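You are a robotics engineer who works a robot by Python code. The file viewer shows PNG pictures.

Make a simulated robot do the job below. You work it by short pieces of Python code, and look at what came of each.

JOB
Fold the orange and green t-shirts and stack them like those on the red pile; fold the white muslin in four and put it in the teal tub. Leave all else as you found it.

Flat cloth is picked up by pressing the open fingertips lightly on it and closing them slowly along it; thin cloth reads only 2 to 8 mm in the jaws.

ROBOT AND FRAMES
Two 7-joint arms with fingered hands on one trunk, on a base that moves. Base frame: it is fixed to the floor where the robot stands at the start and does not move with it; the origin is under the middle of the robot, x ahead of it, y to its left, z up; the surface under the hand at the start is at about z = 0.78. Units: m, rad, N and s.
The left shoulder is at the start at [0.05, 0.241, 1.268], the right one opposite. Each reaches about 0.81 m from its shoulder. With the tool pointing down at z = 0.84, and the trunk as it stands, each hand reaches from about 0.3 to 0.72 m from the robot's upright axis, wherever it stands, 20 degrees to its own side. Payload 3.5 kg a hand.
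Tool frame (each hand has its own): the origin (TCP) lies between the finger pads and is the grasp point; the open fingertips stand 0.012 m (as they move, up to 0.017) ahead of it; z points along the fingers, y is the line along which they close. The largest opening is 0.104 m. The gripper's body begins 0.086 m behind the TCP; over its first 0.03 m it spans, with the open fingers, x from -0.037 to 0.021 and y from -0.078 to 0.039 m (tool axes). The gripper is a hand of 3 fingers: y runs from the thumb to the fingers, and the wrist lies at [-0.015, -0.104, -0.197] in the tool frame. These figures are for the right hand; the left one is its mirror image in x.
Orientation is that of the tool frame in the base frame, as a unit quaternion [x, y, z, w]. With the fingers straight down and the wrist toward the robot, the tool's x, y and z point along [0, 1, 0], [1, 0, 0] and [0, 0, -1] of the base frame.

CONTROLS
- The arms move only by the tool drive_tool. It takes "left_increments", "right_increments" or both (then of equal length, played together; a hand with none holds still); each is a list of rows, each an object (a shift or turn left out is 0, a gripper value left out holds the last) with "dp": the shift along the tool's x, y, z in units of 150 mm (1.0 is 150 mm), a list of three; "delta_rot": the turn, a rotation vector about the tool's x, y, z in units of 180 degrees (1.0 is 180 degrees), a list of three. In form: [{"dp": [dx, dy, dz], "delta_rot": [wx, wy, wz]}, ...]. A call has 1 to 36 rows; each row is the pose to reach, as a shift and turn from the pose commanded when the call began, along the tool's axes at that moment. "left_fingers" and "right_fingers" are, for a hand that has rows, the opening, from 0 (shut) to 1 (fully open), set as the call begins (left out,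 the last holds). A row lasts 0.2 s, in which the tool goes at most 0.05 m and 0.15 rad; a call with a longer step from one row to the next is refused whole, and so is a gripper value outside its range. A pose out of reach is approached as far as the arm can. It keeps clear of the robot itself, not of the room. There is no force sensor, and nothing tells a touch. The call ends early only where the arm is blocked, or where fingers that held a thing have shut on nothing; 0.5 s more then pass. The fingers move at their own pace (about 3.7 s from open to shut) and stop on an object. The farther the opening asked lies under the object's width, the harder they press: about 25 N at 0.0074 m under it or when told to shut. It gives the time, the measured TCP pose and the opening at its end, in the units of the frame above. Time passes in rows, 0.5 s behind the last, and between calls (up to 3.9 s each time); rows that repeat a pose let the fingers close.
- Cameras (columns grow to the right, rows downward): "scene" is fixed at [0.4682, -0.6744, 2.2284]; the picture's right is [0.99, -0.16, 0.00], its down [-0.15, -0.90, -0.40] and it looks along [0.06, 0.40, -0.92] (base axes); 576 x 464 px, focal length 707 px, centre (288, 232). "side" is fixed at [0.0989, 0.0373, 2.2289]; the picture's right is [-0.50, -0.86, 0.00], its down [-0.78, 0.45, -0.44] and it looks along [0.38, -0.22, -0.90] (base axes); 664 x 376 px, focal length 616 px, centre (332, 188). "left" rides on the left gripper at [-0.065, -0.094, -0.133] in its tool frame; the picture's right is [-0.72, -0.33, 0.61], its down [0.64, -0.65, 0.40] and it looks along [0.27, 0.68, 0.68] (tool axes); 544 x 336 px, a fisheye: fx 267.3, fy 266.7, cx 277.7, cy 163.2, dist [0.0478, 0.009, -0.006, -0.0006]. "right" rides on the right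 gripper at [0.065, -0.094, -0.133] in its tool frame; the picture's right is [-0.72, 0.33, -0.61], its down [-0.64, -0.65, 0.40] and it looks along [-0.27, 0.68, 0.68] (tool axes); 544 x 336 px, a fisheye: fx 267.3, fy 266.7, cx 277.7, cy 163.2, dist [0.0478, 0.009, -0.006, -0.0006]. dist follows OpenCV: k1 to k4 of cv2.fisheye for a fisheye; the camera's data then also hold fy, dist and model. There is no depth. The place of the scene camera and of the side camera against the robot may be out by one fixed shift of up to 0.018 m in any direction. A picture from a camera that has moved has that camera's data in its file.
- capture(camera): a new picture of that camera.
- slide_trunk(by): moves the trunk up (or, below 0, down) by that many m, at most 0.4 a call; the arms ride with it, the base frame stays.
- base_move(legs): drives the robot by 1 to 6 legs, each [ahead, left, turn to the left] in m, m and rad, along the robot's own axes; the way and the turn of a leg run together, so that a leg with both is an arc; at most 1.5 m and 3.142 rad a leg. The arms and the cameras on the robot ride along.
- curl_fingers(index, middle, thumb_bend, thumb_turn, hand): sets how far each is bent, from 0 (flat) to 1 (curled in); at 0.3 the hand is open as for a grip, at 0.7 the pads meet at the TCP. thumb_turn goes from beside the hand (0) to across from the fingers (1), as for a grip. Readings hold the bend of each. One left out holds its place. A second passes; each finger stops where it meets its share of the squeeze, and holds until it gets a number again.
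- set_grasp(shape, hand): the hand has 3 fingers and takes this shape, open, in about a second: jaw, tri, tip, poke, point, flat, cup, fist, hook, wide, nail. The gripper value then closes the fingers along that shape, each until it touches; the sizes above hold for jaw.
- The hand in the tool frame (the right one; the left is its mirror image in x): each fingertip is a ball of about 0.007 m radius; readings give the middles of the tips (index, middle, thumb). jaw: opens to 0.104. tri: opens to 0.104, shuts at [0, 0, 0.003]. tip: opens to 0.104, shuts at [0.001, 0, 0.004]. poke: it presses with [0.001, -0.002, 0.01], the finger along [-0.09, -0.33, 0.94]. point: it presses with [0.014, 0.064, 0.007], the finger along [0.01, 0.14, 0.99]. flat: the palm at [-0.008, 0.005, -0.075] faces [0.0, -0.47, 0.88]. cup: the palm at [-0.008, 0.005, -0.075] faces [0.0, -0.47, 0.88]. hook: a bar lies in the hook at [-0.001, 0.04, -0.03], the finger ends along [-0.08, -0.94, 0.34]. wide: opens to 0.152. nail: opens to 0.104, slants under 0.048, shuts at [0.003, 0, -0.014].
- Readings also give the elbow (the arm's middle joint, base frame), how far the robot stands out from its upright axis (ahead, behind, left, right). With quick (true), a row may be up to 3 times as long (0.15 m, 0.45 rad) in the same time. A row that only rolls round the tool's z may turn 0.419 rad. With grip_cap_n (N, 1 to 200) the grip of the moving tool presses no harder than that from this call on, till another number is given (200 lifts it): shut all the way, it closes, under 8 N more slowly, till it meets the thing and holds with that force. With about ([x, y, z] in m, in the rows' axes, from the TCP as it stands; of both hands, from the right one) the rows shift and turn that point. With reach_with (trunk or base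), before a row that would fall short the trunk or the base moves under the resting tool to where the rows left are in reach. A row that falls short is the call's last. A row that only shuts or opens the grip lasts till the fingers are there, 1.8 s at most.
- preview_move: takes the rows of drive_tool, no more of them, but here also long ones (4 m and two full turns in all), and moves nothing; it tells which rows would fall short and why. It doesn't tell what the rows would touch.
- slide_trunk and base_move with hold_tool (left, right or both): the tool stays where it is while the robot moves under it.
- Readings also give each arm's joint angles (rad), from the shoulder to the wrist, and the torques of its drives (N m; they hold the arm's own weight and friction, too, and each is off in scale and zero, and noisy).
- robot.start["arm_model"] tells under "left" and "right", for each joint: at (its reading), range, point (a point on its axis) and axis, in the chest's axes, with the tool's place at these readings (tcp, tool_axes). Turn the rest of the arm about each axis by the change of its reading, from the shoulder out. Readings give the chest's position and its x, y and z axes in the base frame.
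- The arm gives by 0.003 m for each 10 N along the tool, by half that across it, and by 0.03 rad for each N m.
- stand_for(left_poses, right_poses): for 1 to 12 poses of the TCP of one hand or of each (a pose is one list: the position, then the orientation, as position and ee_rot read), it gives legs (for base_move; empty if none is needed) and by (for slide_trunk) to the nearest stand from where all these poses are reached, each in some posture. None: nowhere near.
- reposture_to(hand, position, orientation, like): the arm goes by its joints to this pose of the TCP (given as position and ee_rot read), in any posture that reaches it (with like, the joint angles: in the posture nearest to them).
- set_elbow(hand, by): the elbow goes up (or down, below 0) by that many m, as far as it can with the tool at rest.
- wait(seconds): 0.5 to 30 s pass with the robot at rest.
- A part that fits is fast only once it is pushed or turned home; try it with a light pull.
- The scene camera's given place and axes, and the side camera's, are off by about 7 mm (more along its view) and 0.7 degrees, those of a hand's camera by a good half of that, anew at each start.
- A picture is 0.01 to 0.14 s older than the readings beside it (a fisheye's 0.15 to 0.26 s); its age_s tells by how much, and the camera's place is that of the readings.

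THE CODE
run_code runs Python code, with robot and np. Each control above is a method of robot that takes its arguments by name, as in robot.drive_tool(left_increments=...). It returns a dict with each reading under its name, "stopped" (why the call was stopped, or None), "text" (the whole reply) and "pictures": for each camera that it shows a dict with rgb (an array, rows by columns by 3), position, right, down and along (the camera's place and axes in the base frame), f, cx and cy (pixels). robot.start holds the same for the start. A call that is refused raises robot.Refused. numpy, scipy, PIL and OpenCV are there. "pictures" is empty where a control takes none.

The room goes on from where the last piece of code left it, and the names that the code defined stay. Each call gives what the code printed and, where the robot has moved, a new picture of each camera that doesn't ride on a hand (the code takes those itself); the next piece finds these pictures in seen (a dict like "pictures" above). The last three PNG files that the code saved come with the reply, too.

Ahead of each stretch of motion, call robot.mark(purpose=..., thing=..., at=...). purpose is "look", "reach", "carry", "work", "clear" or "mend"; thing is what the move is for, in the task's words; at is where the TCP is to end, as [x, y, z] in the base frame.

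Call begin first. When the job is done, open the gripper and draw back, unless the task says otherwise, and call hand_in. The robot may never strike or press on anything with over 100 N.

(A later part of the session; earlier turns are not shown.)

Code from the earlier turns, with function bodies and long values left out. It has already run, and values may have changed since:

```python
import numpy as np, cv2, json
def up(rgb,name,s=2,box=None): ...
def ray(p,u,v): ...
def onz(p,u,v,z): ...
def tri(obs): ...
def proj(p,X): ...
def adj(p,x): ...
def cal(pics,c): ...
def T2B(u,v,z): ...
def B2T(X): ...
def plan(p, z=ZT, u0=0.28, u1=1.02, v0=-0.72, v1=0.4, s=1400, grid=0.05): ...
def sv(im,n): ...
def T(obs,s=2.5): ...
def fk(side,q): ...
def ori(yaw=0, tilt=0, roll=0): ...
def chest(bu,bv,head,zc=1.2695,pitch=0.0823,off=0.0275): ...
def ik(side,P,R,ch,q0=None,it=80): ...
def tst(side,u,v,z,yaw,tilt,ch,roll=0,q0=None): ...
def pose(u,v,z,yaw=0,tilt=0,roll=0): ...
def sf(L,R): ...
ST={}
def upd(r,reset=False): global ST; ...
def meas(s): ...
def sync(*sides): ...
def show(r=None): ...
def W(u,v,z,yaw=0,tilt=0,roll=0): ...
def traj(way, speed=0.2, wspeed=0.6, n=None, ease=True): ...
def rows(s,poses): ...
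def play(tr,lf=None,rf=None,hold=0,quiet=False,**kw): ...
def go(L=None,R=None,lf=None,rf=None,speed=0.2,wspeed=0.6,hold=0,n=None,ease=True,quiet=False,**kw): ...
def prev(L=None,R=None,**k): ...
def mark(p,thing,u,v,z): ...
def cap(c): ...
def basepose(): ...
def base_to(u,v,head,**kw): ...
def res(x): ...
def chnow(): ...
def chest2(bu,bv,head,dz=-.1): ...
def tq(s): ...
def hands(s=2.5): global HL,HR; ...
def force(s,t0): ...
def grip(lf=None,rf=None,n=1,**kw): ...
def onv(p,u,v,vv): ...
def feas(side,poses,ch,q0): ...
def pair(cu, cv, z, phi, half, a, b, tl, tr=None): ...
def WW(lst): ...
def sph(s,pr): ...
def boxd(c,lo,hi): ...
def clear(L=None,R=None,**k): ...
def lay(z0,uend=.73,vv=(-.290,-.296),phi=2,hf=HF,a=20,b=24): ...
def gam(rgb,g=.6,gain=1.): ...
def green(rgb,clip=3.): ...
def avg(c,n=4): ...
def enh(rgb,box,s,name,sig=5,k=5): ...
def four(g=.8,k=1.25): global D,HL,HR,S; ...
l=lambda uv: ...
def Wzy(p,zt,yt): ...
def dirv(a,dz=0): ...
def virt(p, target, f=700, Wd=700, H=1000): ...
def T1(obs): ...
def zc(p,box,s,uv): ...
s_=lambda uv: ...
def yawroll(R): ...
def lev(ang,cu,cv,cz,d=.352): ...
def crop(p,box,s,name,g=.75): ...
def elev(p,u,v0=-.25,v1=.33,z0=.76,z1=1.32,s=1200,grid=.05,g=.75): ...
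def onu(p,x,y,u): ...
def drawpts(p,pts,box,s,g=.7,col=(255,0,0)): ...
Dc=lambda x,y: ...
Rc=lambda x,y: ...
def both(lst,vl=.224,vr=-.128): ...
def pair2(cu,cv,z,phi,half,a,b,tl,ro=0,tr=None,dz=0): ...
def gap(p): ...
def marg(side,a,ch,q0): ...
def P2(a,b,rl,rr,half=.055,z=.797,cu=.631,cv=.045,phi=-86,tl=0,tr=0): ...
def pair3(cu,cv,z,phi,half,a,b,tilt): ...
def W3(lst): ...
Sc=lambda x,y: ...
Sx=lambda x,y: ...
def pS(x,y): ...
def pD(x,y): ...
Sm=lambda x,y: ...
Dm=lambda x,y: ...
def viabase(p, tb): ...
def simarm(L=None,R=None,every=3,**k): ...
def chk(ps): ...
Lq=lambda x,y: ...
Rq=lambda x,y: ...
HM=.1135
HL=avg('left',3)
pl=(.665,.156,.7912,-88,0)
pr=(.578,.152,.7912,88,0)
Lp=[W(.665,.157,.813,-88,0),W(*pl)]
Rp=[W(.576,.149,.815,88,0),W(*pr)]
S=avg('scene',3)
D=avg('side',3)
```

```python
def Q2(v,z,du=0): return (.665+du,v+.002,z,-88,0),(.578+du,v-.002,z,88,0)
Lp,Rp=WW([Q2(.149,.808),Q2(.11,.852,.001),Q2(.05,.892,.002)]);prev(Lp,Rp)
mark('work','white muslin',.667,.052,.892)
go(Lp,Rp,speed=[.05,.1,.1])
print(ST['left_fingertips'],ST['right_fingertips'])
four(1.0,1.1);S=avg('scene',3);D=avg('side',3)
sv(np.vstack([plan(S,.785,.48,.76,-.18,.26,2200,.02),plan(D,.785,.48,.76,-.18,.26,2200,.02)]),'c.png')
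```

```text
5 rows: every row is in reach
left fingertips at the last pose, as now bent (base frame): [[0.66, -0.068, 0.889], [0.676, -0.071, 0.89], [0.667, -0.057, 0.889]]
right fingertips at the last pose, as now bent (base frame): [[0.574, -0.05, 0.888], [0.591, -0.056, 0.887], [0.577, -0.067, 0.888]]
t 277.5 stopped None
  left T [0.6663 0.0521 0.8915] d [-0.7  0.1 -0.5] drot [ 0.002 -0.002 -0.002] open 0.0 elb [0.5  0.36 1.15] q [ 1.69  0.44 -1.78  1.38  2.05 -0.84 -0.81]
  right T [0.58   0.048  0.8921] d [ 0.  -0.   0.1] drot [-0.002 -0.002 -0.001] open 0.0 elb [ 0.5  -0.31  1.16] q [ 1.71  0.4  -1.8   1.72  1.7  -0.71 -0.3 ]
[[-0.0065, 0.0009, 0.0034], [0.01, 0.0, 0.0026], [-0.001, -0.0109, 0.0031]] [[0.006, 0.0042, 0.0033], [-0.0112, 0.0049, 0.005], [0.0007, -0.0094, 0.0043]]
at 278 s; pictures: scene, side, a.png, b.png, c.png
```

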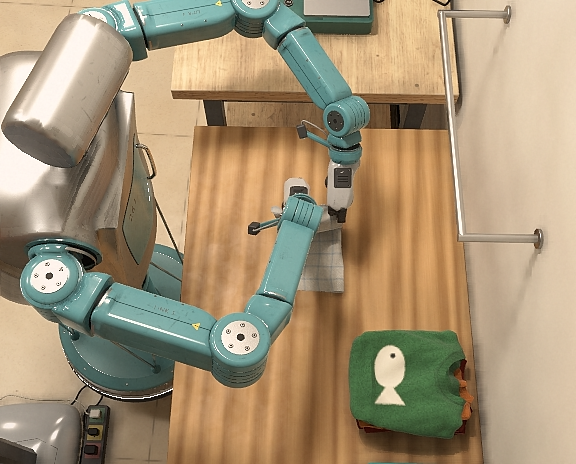

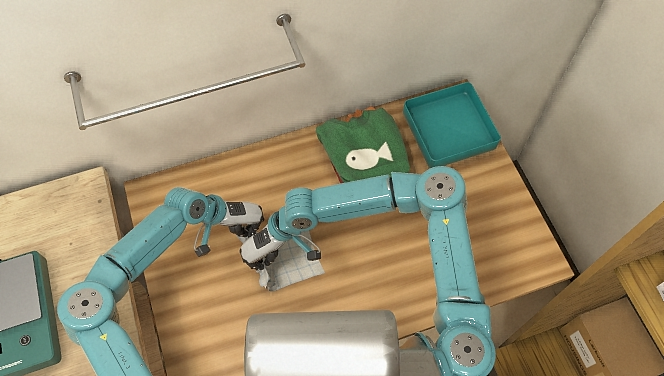

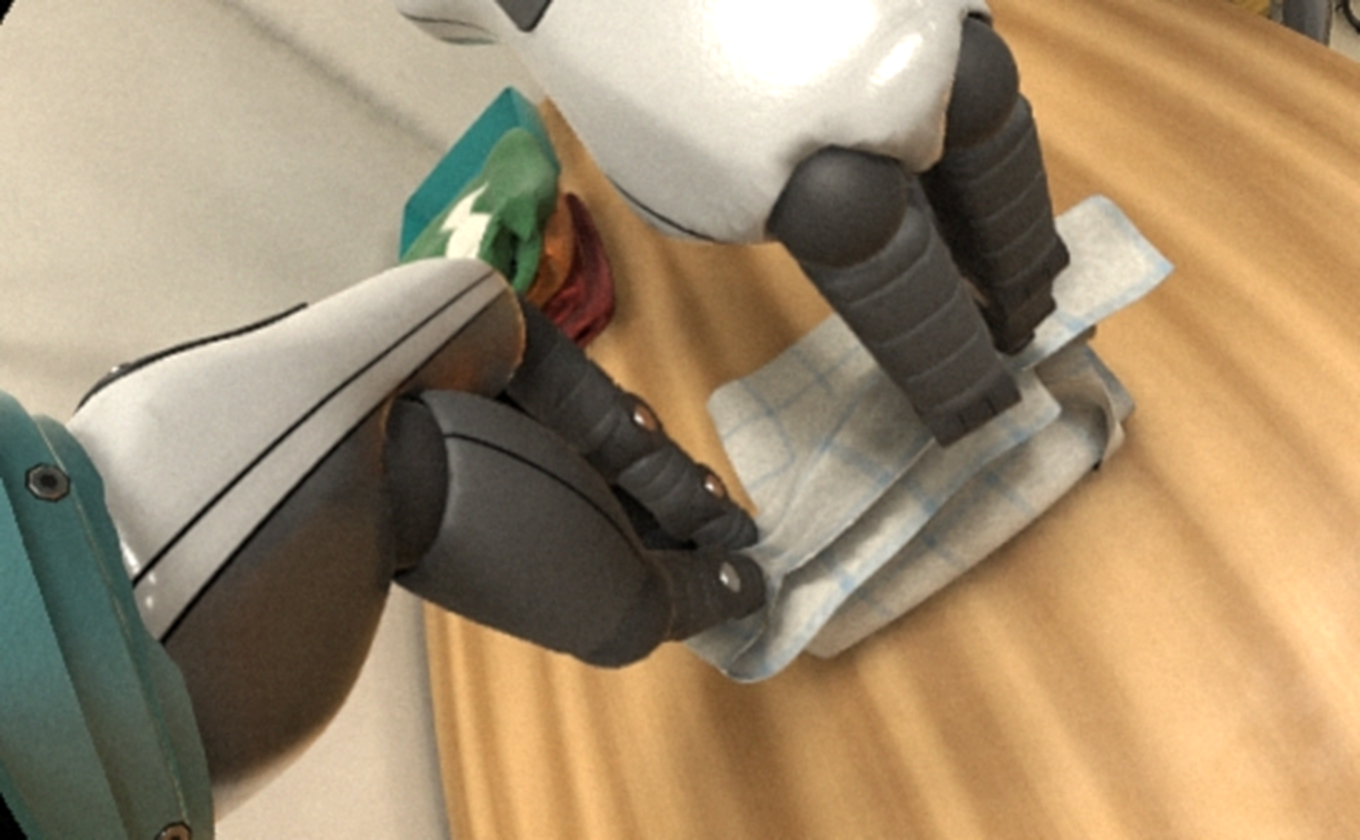

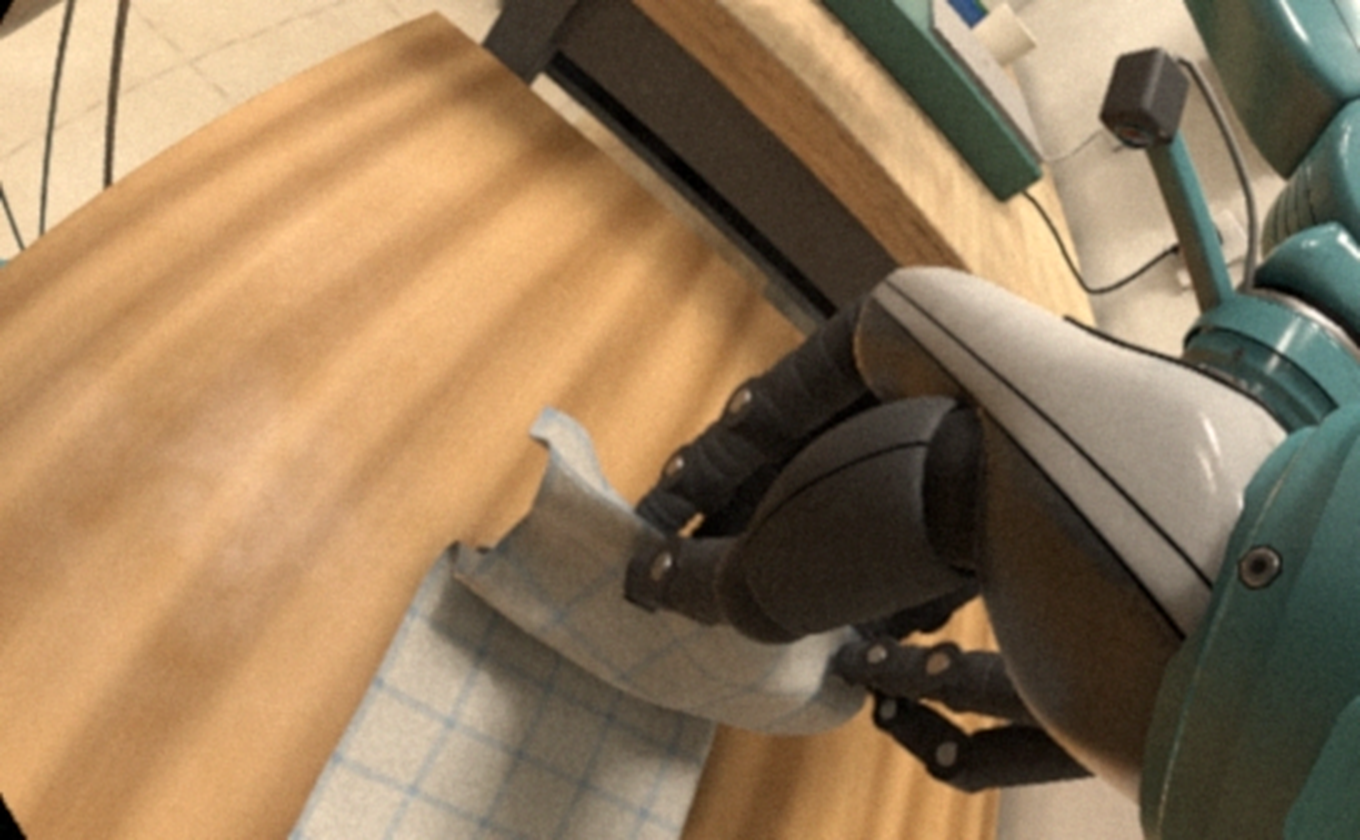

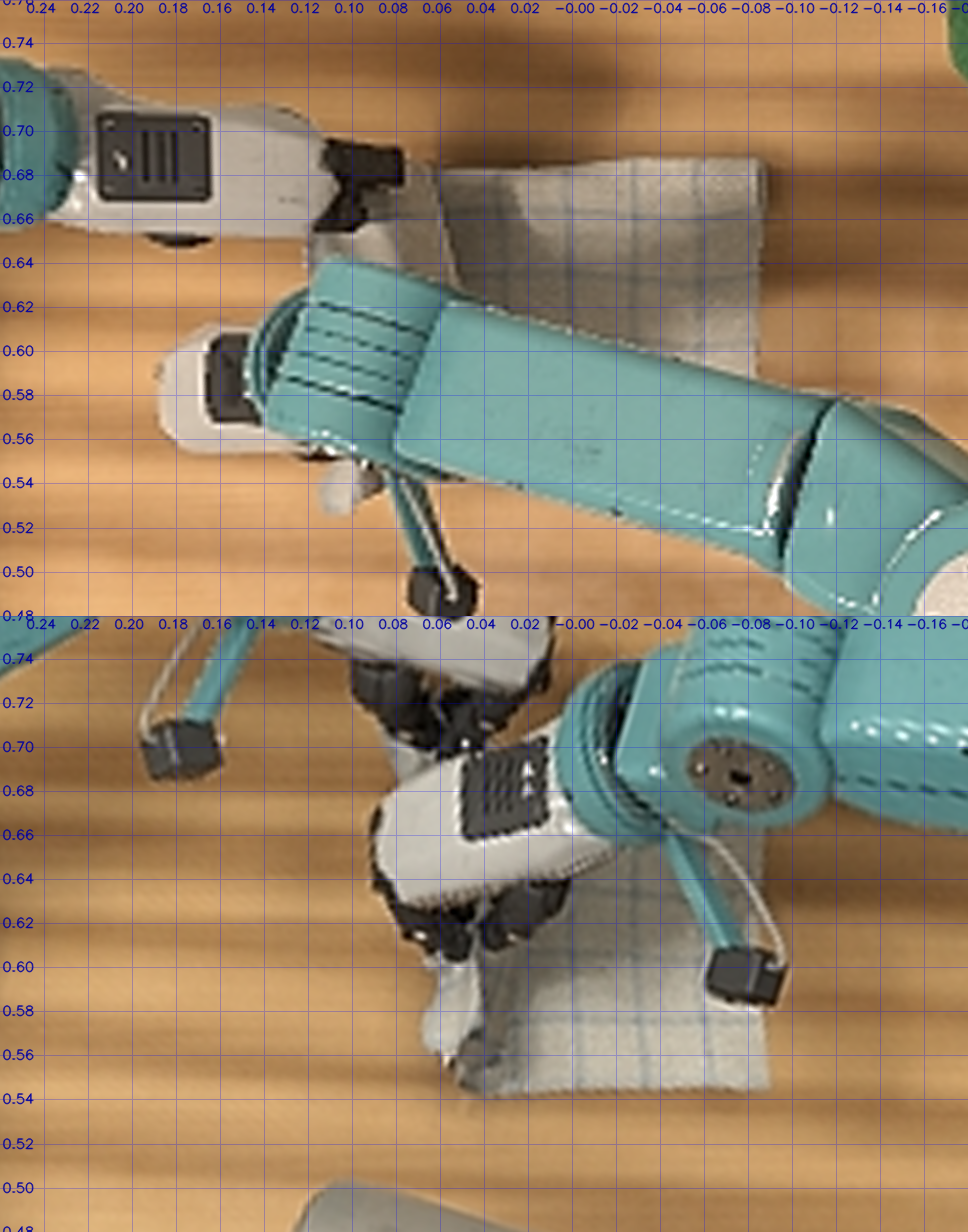

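```python
Lp=[W(.668,-.002,.866,-88,0),W(.67,-.042,.826,-88,0),W(.67,-.058,.804,-88,0)]
Rp=[W(.581,.002,.866,88,0),W(.583,-.033,.826,88,0),W(.583,-.047,.804,88,0)]
prev(Lp,Rp)
mark('work','white muslin',.67,-.058,.804)
go(Lp,Rp,speed=[.1,.09,.05],quiet=True)
mark('clear','white muslin',.67,-.09,.85)
go([W(.67,-.066,.805,-88,0),W(.67,-.076,.808,-88,0)],[W(.583,-.055,.805,88,0),W(.583,-.065,.808,88,0)],lf=.3,rf=.3,n=5,ease=False,quiet=True)
Lp=[W(.67,-.095,.815,-88,0),W(.672,-.098,.85,-85,0)];Rp=[W(.583,-.086,.815,88,0),W(.58,-.092,.85,88,0)];clear(Lp,Rp)
go(Lp,Rp,speed=[.06,.1])
four(1.0,1.1);S=avg('scene',3);D=avg('side',3)
sv(np.vstack([plan(S,.787,.48,.76,-.18,.26,2200,.02),plan(D,.787,.48,.76,-.18,.26,2200,.02)]),'c.png')
```

```text
5 rows: every row is in reach
left fingertips at the last pose, as now bent (base frame): [[0.643, -0.178, 0.801], [0.659, -0.179, 0.802], [0.65, -0.167, 0.801]]
right fingertips at the last pose, as now bent (base frame): [[0.56, -0.145, 0.8], [0.577, -0.149, 0.799], [0.563, -0.161, 0.8]]
3 {'hands': (0.021, 0)}
t 282.8 stopped None
  left T [ 0.6718 -0.0976  0.85  ] d [-0.2  0.4 -0. ] drot [0.    0.    0.001] open 0.0313 elb [0.5  0.22 1.1 ] q [ 1.52 -0.03 -1.65  0.94  1.84 -0.84 -0.67]
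  right T [ 0.5797 -0.0923  0.8497] d [-0.3 -0.3 -0.3] drot [-0.    -0.002 -0.001] open 0.0317 elb [ 0.44 -0.42  1.13] q [ 1.61  0.79 -1.81  1.83  1.81 -0.73 -0.69]
at 283 s; pictures: scene, side, a.png, b.png, c.png
```

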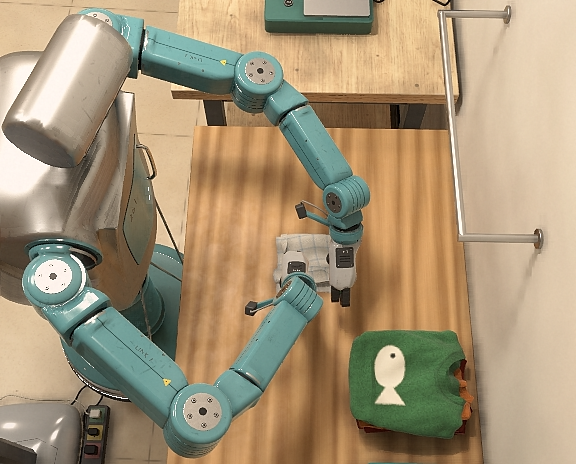

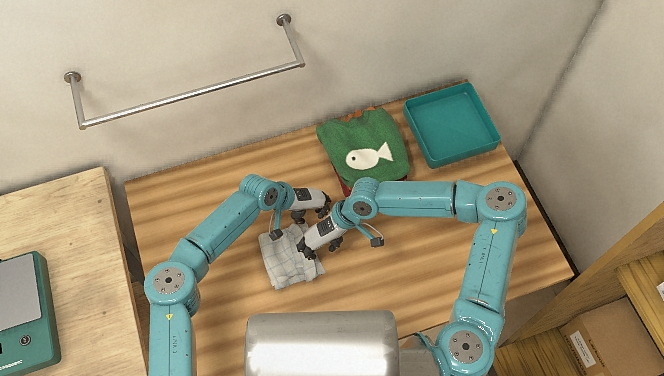

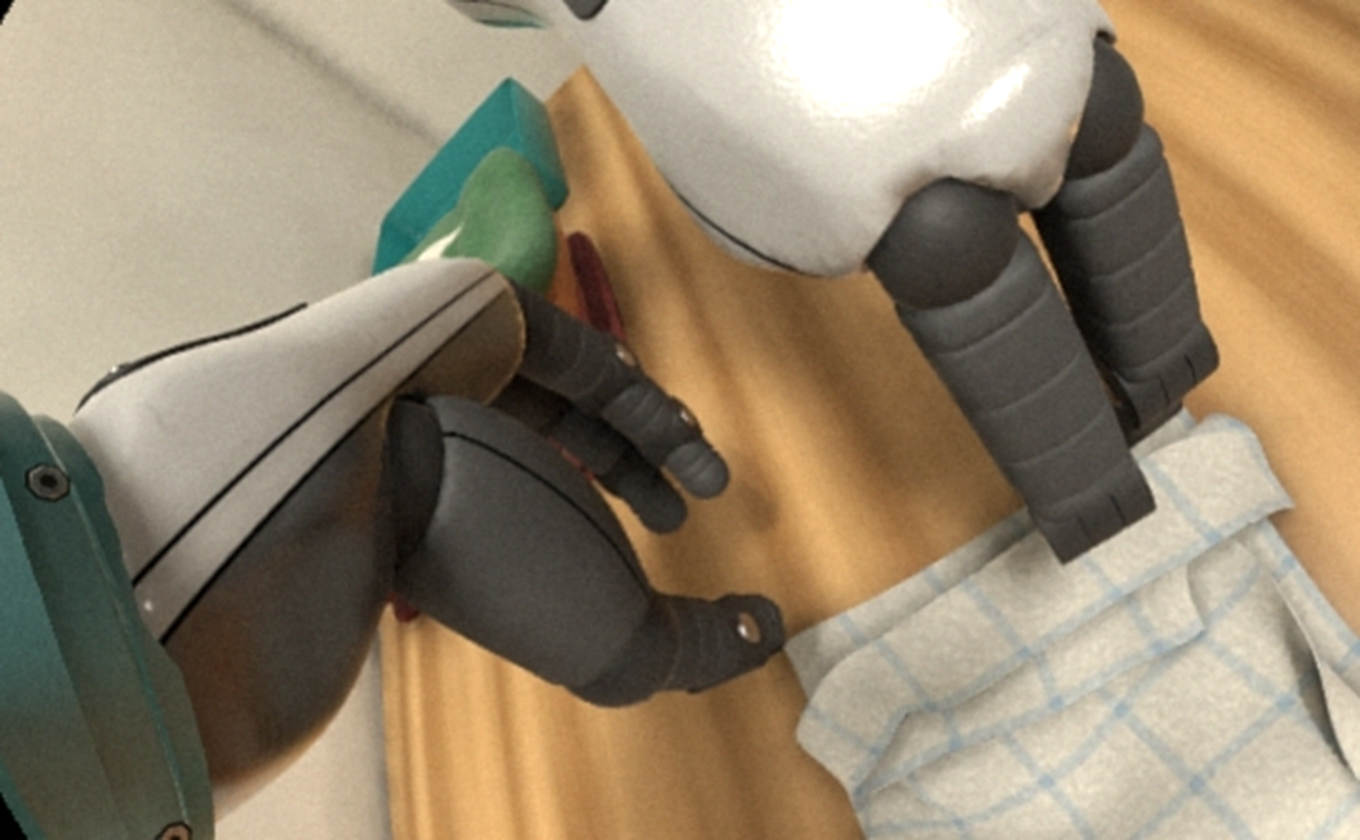

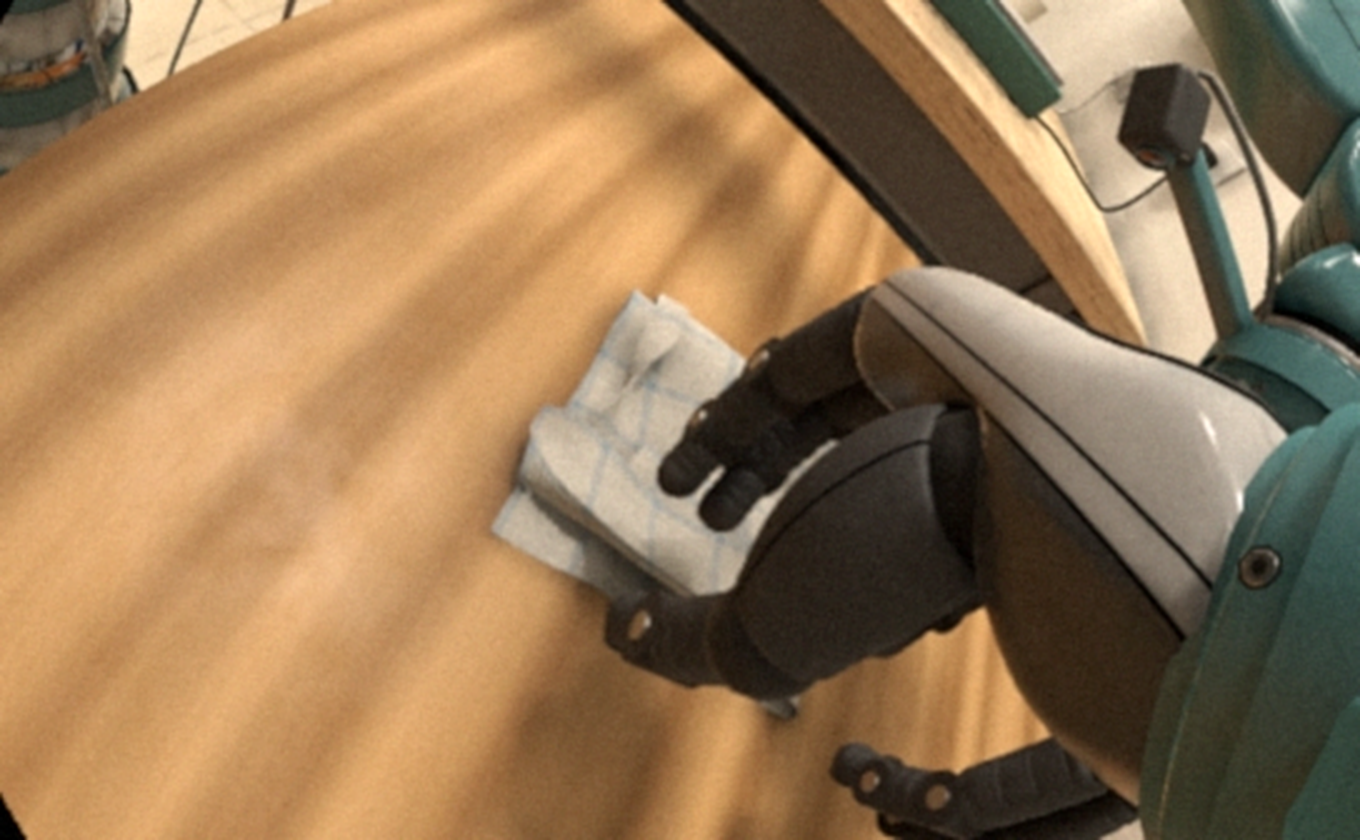

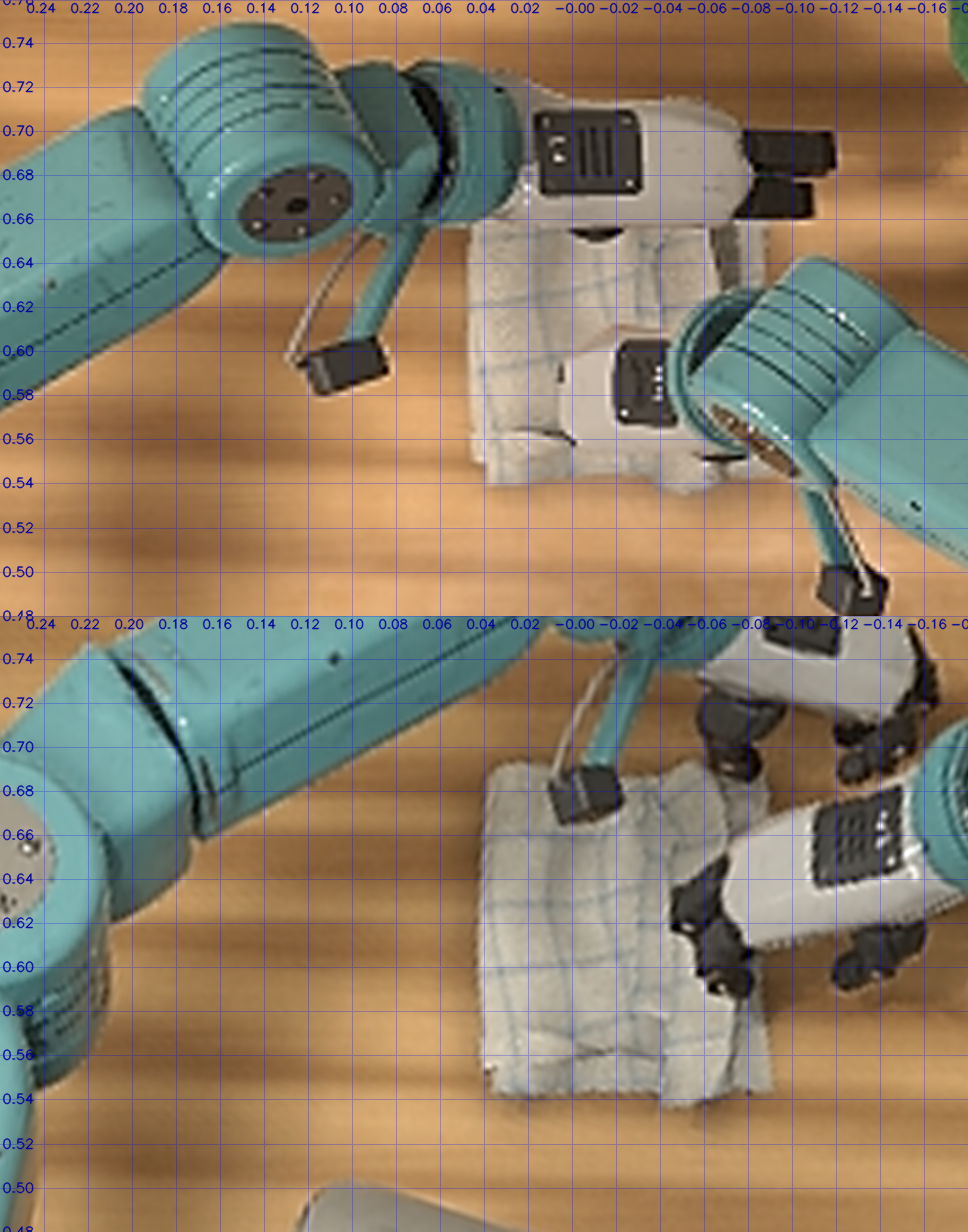

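```python
Lp=[W(.68,-.02,.90,-78,0),W(.64,.12,.95,-52,3),W(.57,.20,.97,-25,5)]
Rp=[W(.578,-.075,.856,88,0),W(.595,-.03,.85,88,0),W(.614,.008,.835,88,0)]
clear(Lp,Rp);prev(Lp,Rp)
mark('reach','white muslin',.614,.008,.835)
go(Lp,Rp,lf=1.0,rf=.36,speed=.17)
HR=avg('right',3);S=avg('scene',3);D=avg('side',3)
sv(np.hstack([plan(HR,.79,.50,.73,-.12,.08,3300,.02),plan(D,.79,.50,.73,-.12,.08,3300,.02)]),'a.png')
sv(plan(D,.815,.68,.98,-.68,-.40,2800,.02),'b.png');up(HR['rgb'],'c.png',2.5)
```

```text
12 {'hands': (0.03, 0)}
12 rows: every row is in reach
left fingertips at the last pose, as now bent (base frame): [[0.613, 0.076, 0.968], [0.623, 0.09, 0.968], [0.578, 0.108, 0.965]]
right fingertips at the last pose, as now bent (base frame): [[0.604, -0.079, 0.831], [0.621, -0.082, 0.831], [0.6, -0.126, 0.832]]
t 286.0 stopped None
  left T [0.5703 0.2003 0.9702] d [0.3 0.3 0.2] drot [-0.002 -0.001  0.001] open 0.0983 elb [0.36 0.52 1.18] q [ 1.87  1.15 -1.76  2.44  0.94 -1.04  1.04]
  right T [0.6138 0.0083 0.8351] d [-0.2  0.3  0.1] drot [-0.002 -0.002 -0.001] open 0.0367 elb [ 0.49 -0.33  1.12] q [ 1.57  0.45 -1.8   1.56  1.78 -0.7  -0.59]
at 286 s; pictures: scene, side, a.png, b.png, c.png
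```

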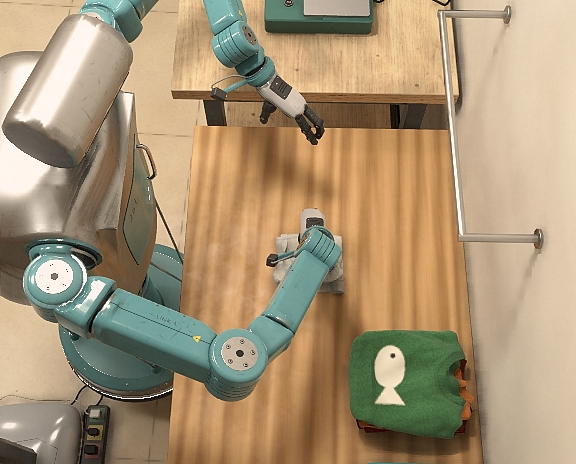

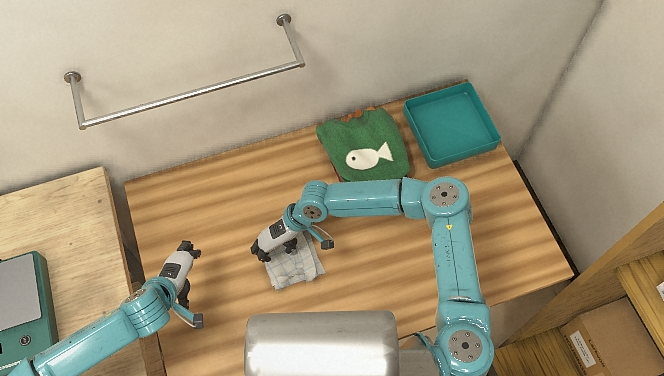

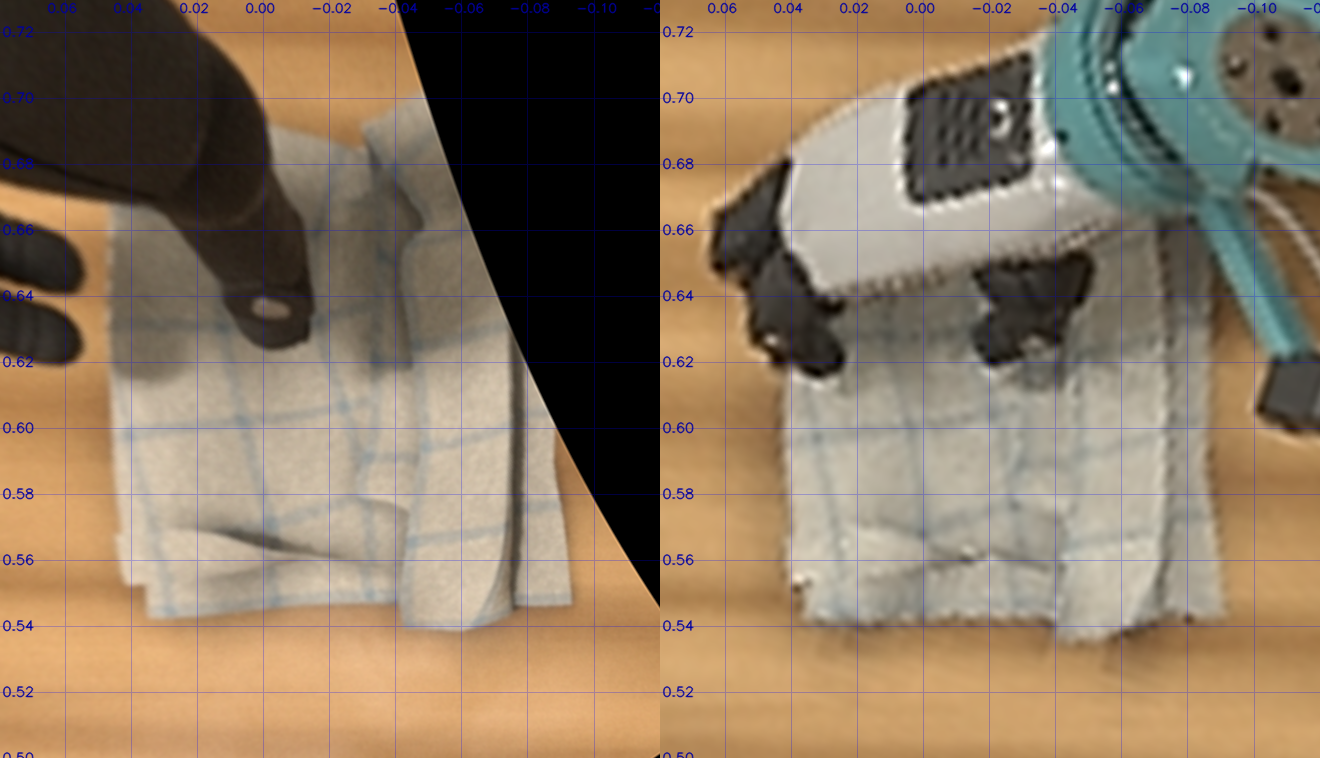

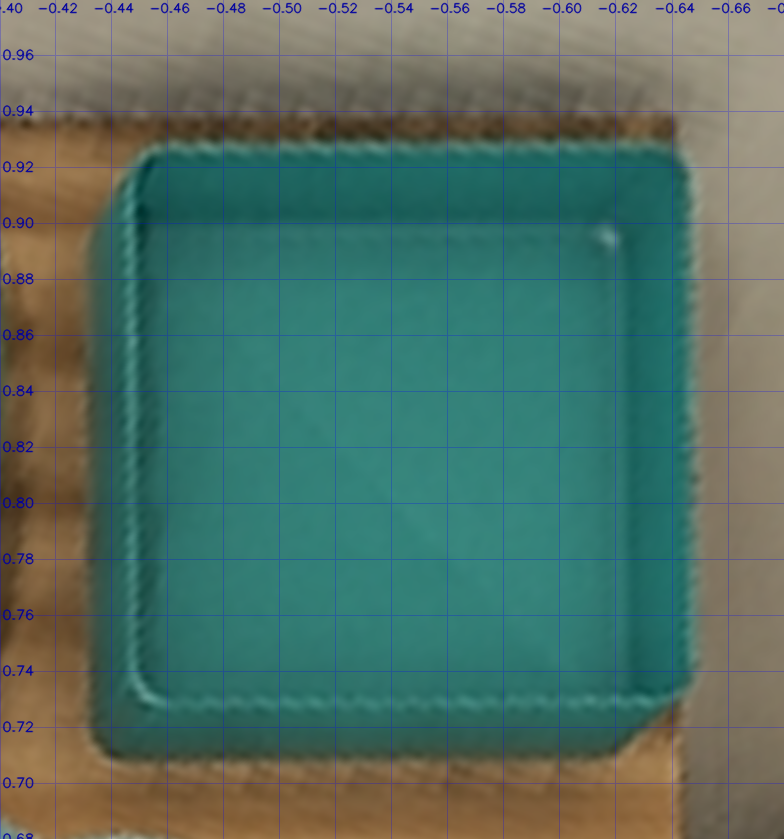

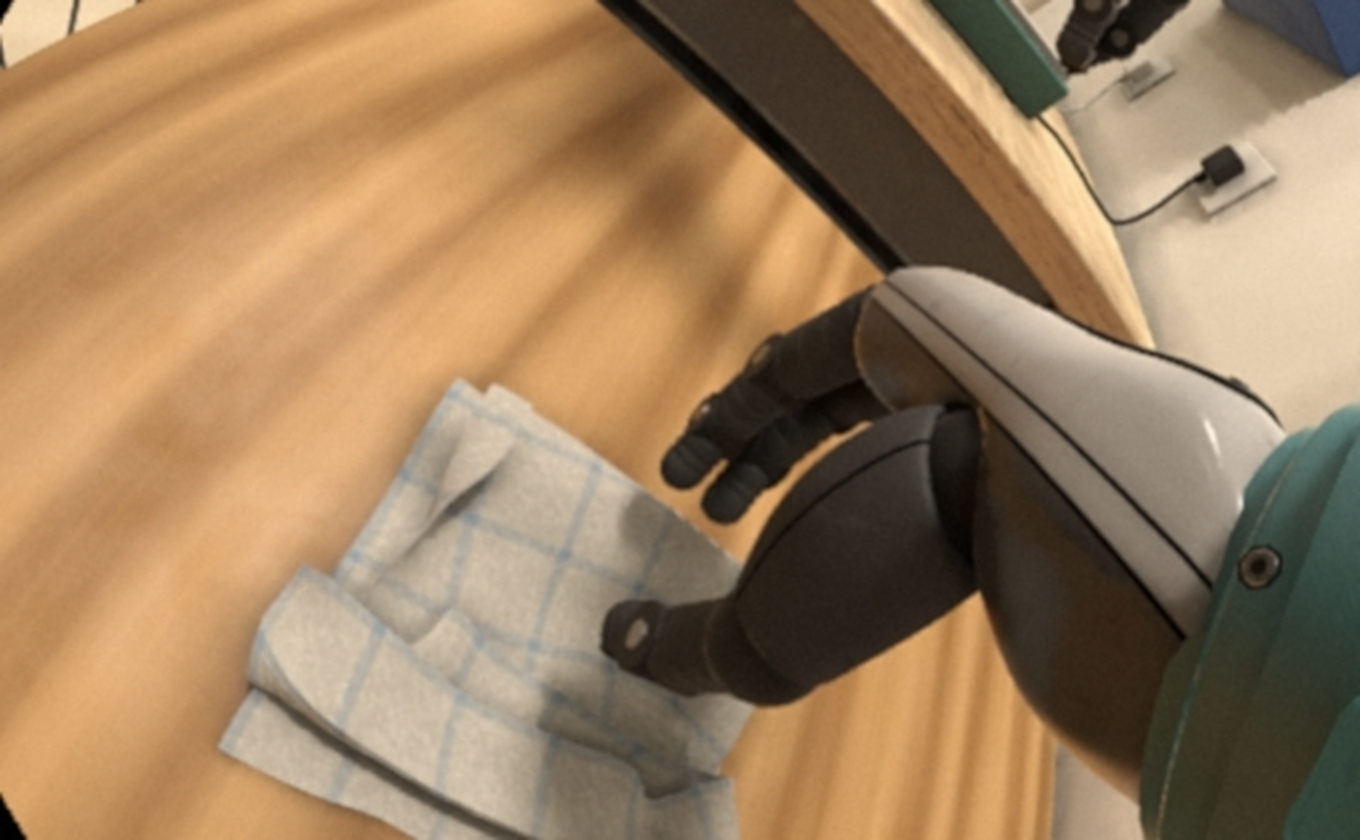

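```python
mark('reach','white muslin',.617,.011,.792)
go(None,[W(.617,.011,.81,84,0),W(.617,.011,.7918,84,0)],speed=[.08,.04])
grip(None,0,grip_cap_n=12)
print(ST['right_fingertips'])
mark('carry','white muslin',.62,-.12,.97)
Rp=[W(.617,.006,.815,84,0),W(.617,-.025,.875,84,0),W(.617,-.06,.935,76,0),W(.62,-.12,.97,55,3)];prev(None,Rp)
go(None,Rp,speed=[.05,.1,.11,.12],wspeed=.5)
print(ST['right_fingertips'])
four(1.0,1.1);S=avg('scene',2);crop(S,(260,210,400,350),6,'c.png',1.0)
```

```text
t 287.1 stopped None
  left T [0.57   0.2001 0.9705] d [0.  0.1 0.5] drot [-0.002 -0.001  0.003] open 0.0983 elb [0.36 0.52 1.18] q [ 1.87  1.15 -1.76  2.44  0.94 -1.04  1.04]
  right T [0.6163 0.0121 0.794 ] d [-0.7  1.1  2.2] drot [-0.004  0.001 -0.002] open 0.0371 elb [ 0.49 -0.32  1.09] q [ 1.5   0.42 -1.83  1.5   1.71 -0.62 -0.54]
t 289.6 stopped None
  left T [0.5701 0.2002 0.9702] d [0.1 0.2 0.2] drot [-0.002 -0.001  0.003] open 0.0983 elb [0.36 0.52 1.18] q [ 1.87  1.15 -1.76  2.44  0.94 -1.04  1.04]
  right T [0.6169 0.0127 0.7948] d [-0.1  1.7  3. ] drot [-0.004 -0.001 -0.   ] open 0.0 elb [ 0.49 -0.32  1.09] q [ 1.5   0.42 -1.82  1.5   1.7  -0.62 -0.53]
[[0.0067, 0.0041, 0.0037], [-0.0104, 0.0046, 0.0036], [-0.0014, -0.0092, 0.004]]
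9 rows: every row is in reach
right fingertips at the last pose, as now bent (base frame): [[0.586, -0.221, 0.966], [0.599, -0.233, 0.966], [0.583, -0.237, 0.965]]
t 293.0 stopped None
  left T [0.5702 0.2001 0.9702] d [0.2 0.1 0.2] drot [-0.002 -0.001  0.003] open 0.0983 elb [0.36 0.52 1.18] q [ 1.86  1.15 -1.76  2.43  0.93 -1.03  1.04]
  right T [ 0.6203 -0.1198  0.9699] d [ 0.3  0.2 -0.1] drot [ 0.001  0.002 -0.001] open 0.0 elb [ 0.41 -0.45  1.2 ] q [ 1.93  0.94 -1.84  2.02  1.54 -0.74  0.15]
[[0.0087, 0.0024, 0.004], [-0.0109, 0.0038, 0.0041], [-0.0014, -0.0092, 0.004]]
at 295 s; pictures: scene, side, a.png, b.png, c.png
```

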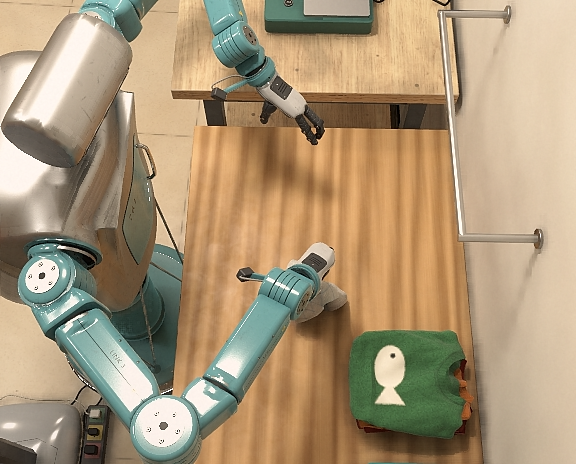

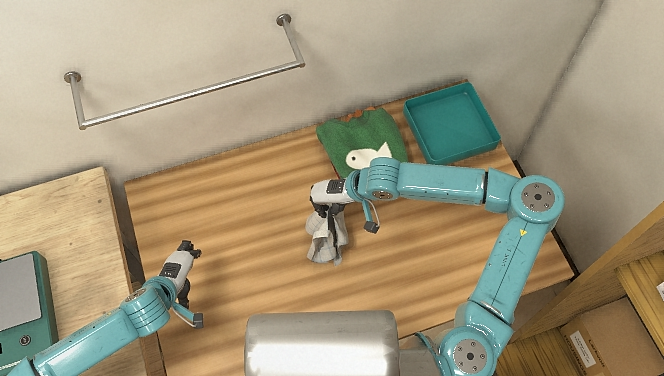

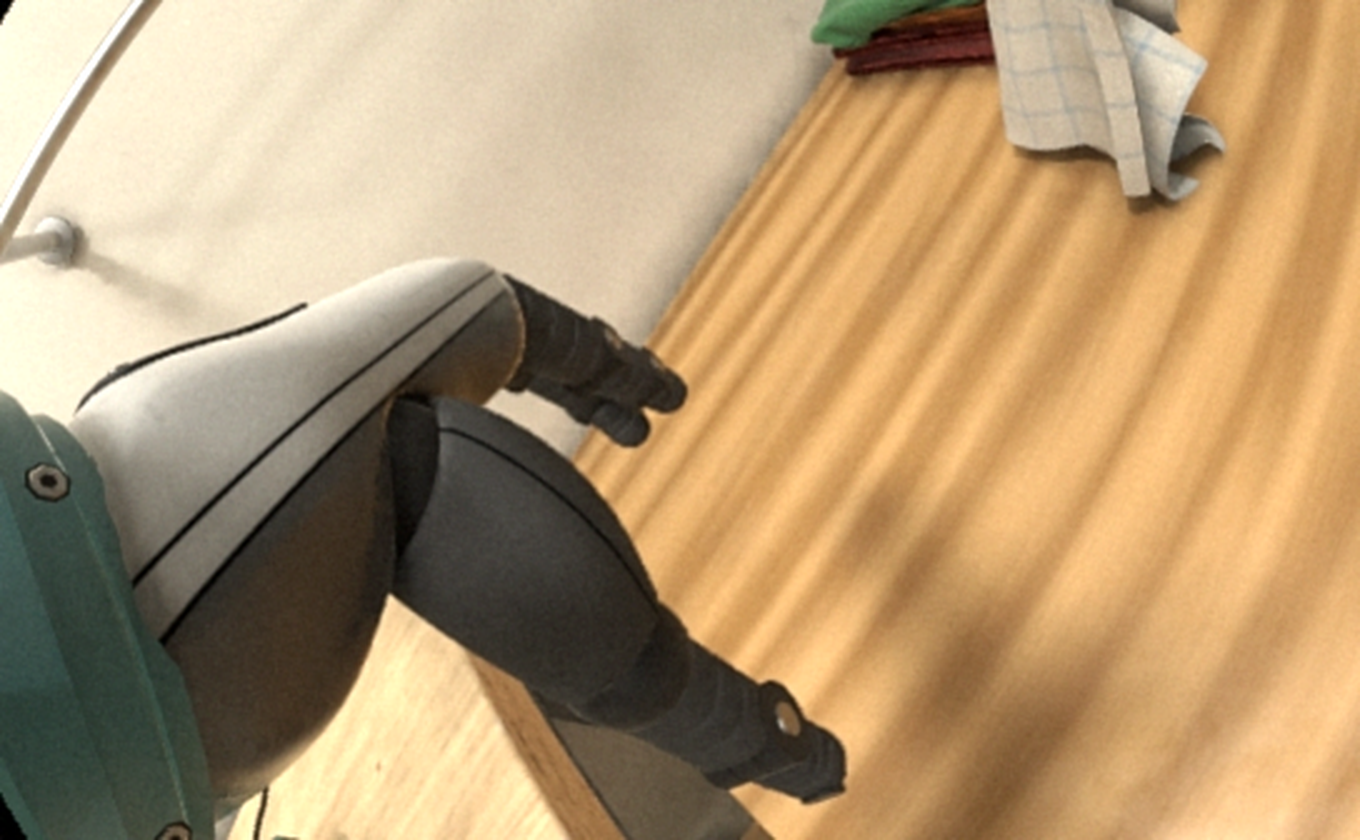

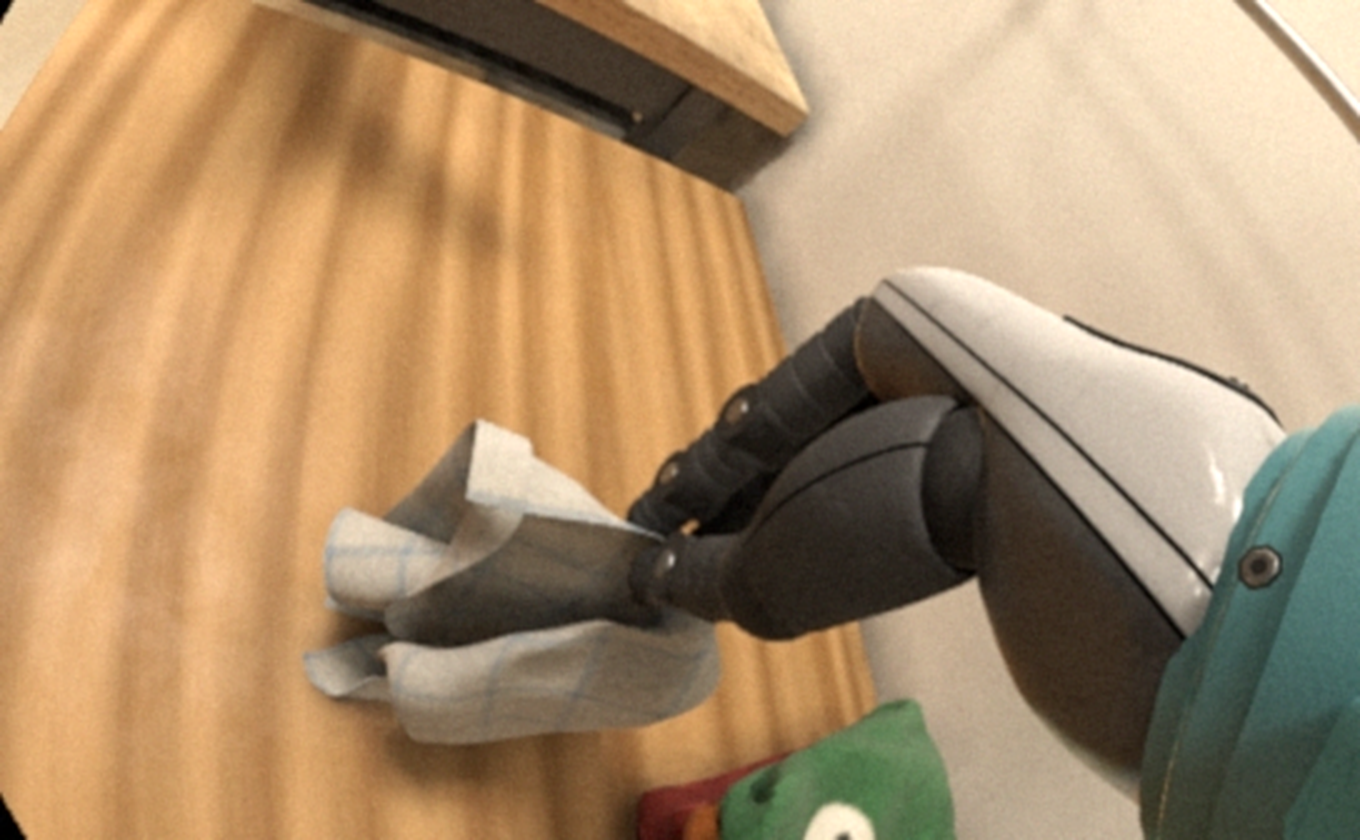

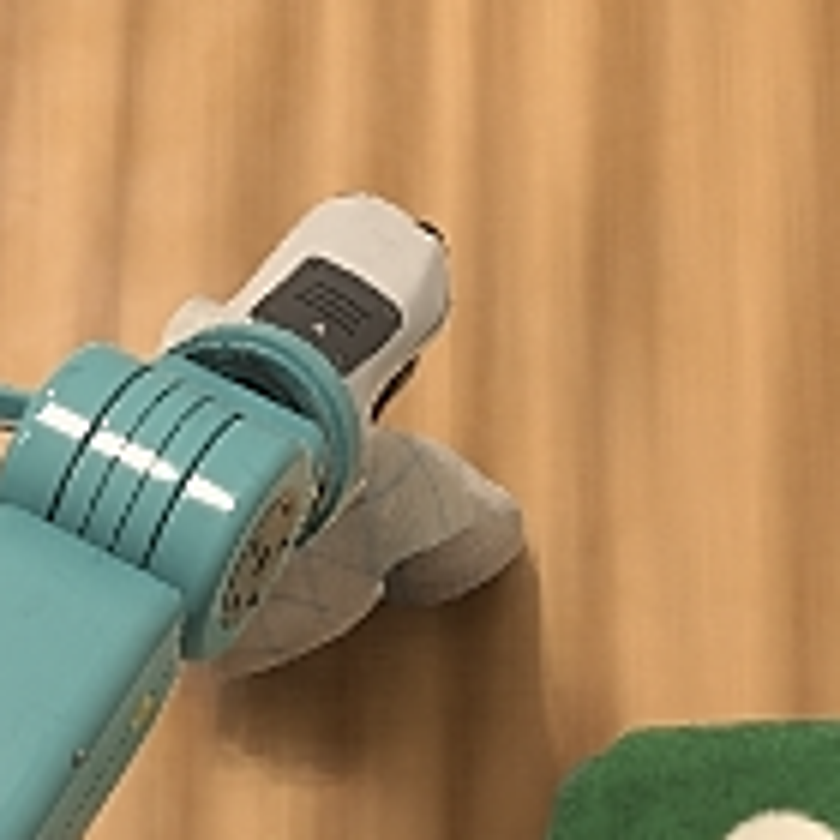

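```python
HL=avg('left',3);HR=avg('right',3);D=avg('side',4)
crop(HL,(380,0,510,100),9,'a.png',1.0);crop(HR,(105,150,305,310),6,'b.png',.85);crop(D,(295,185,370,275),11,'c.png',.9)
```

```text
at 301 s; pictures: a.png, b.png, c.png
```

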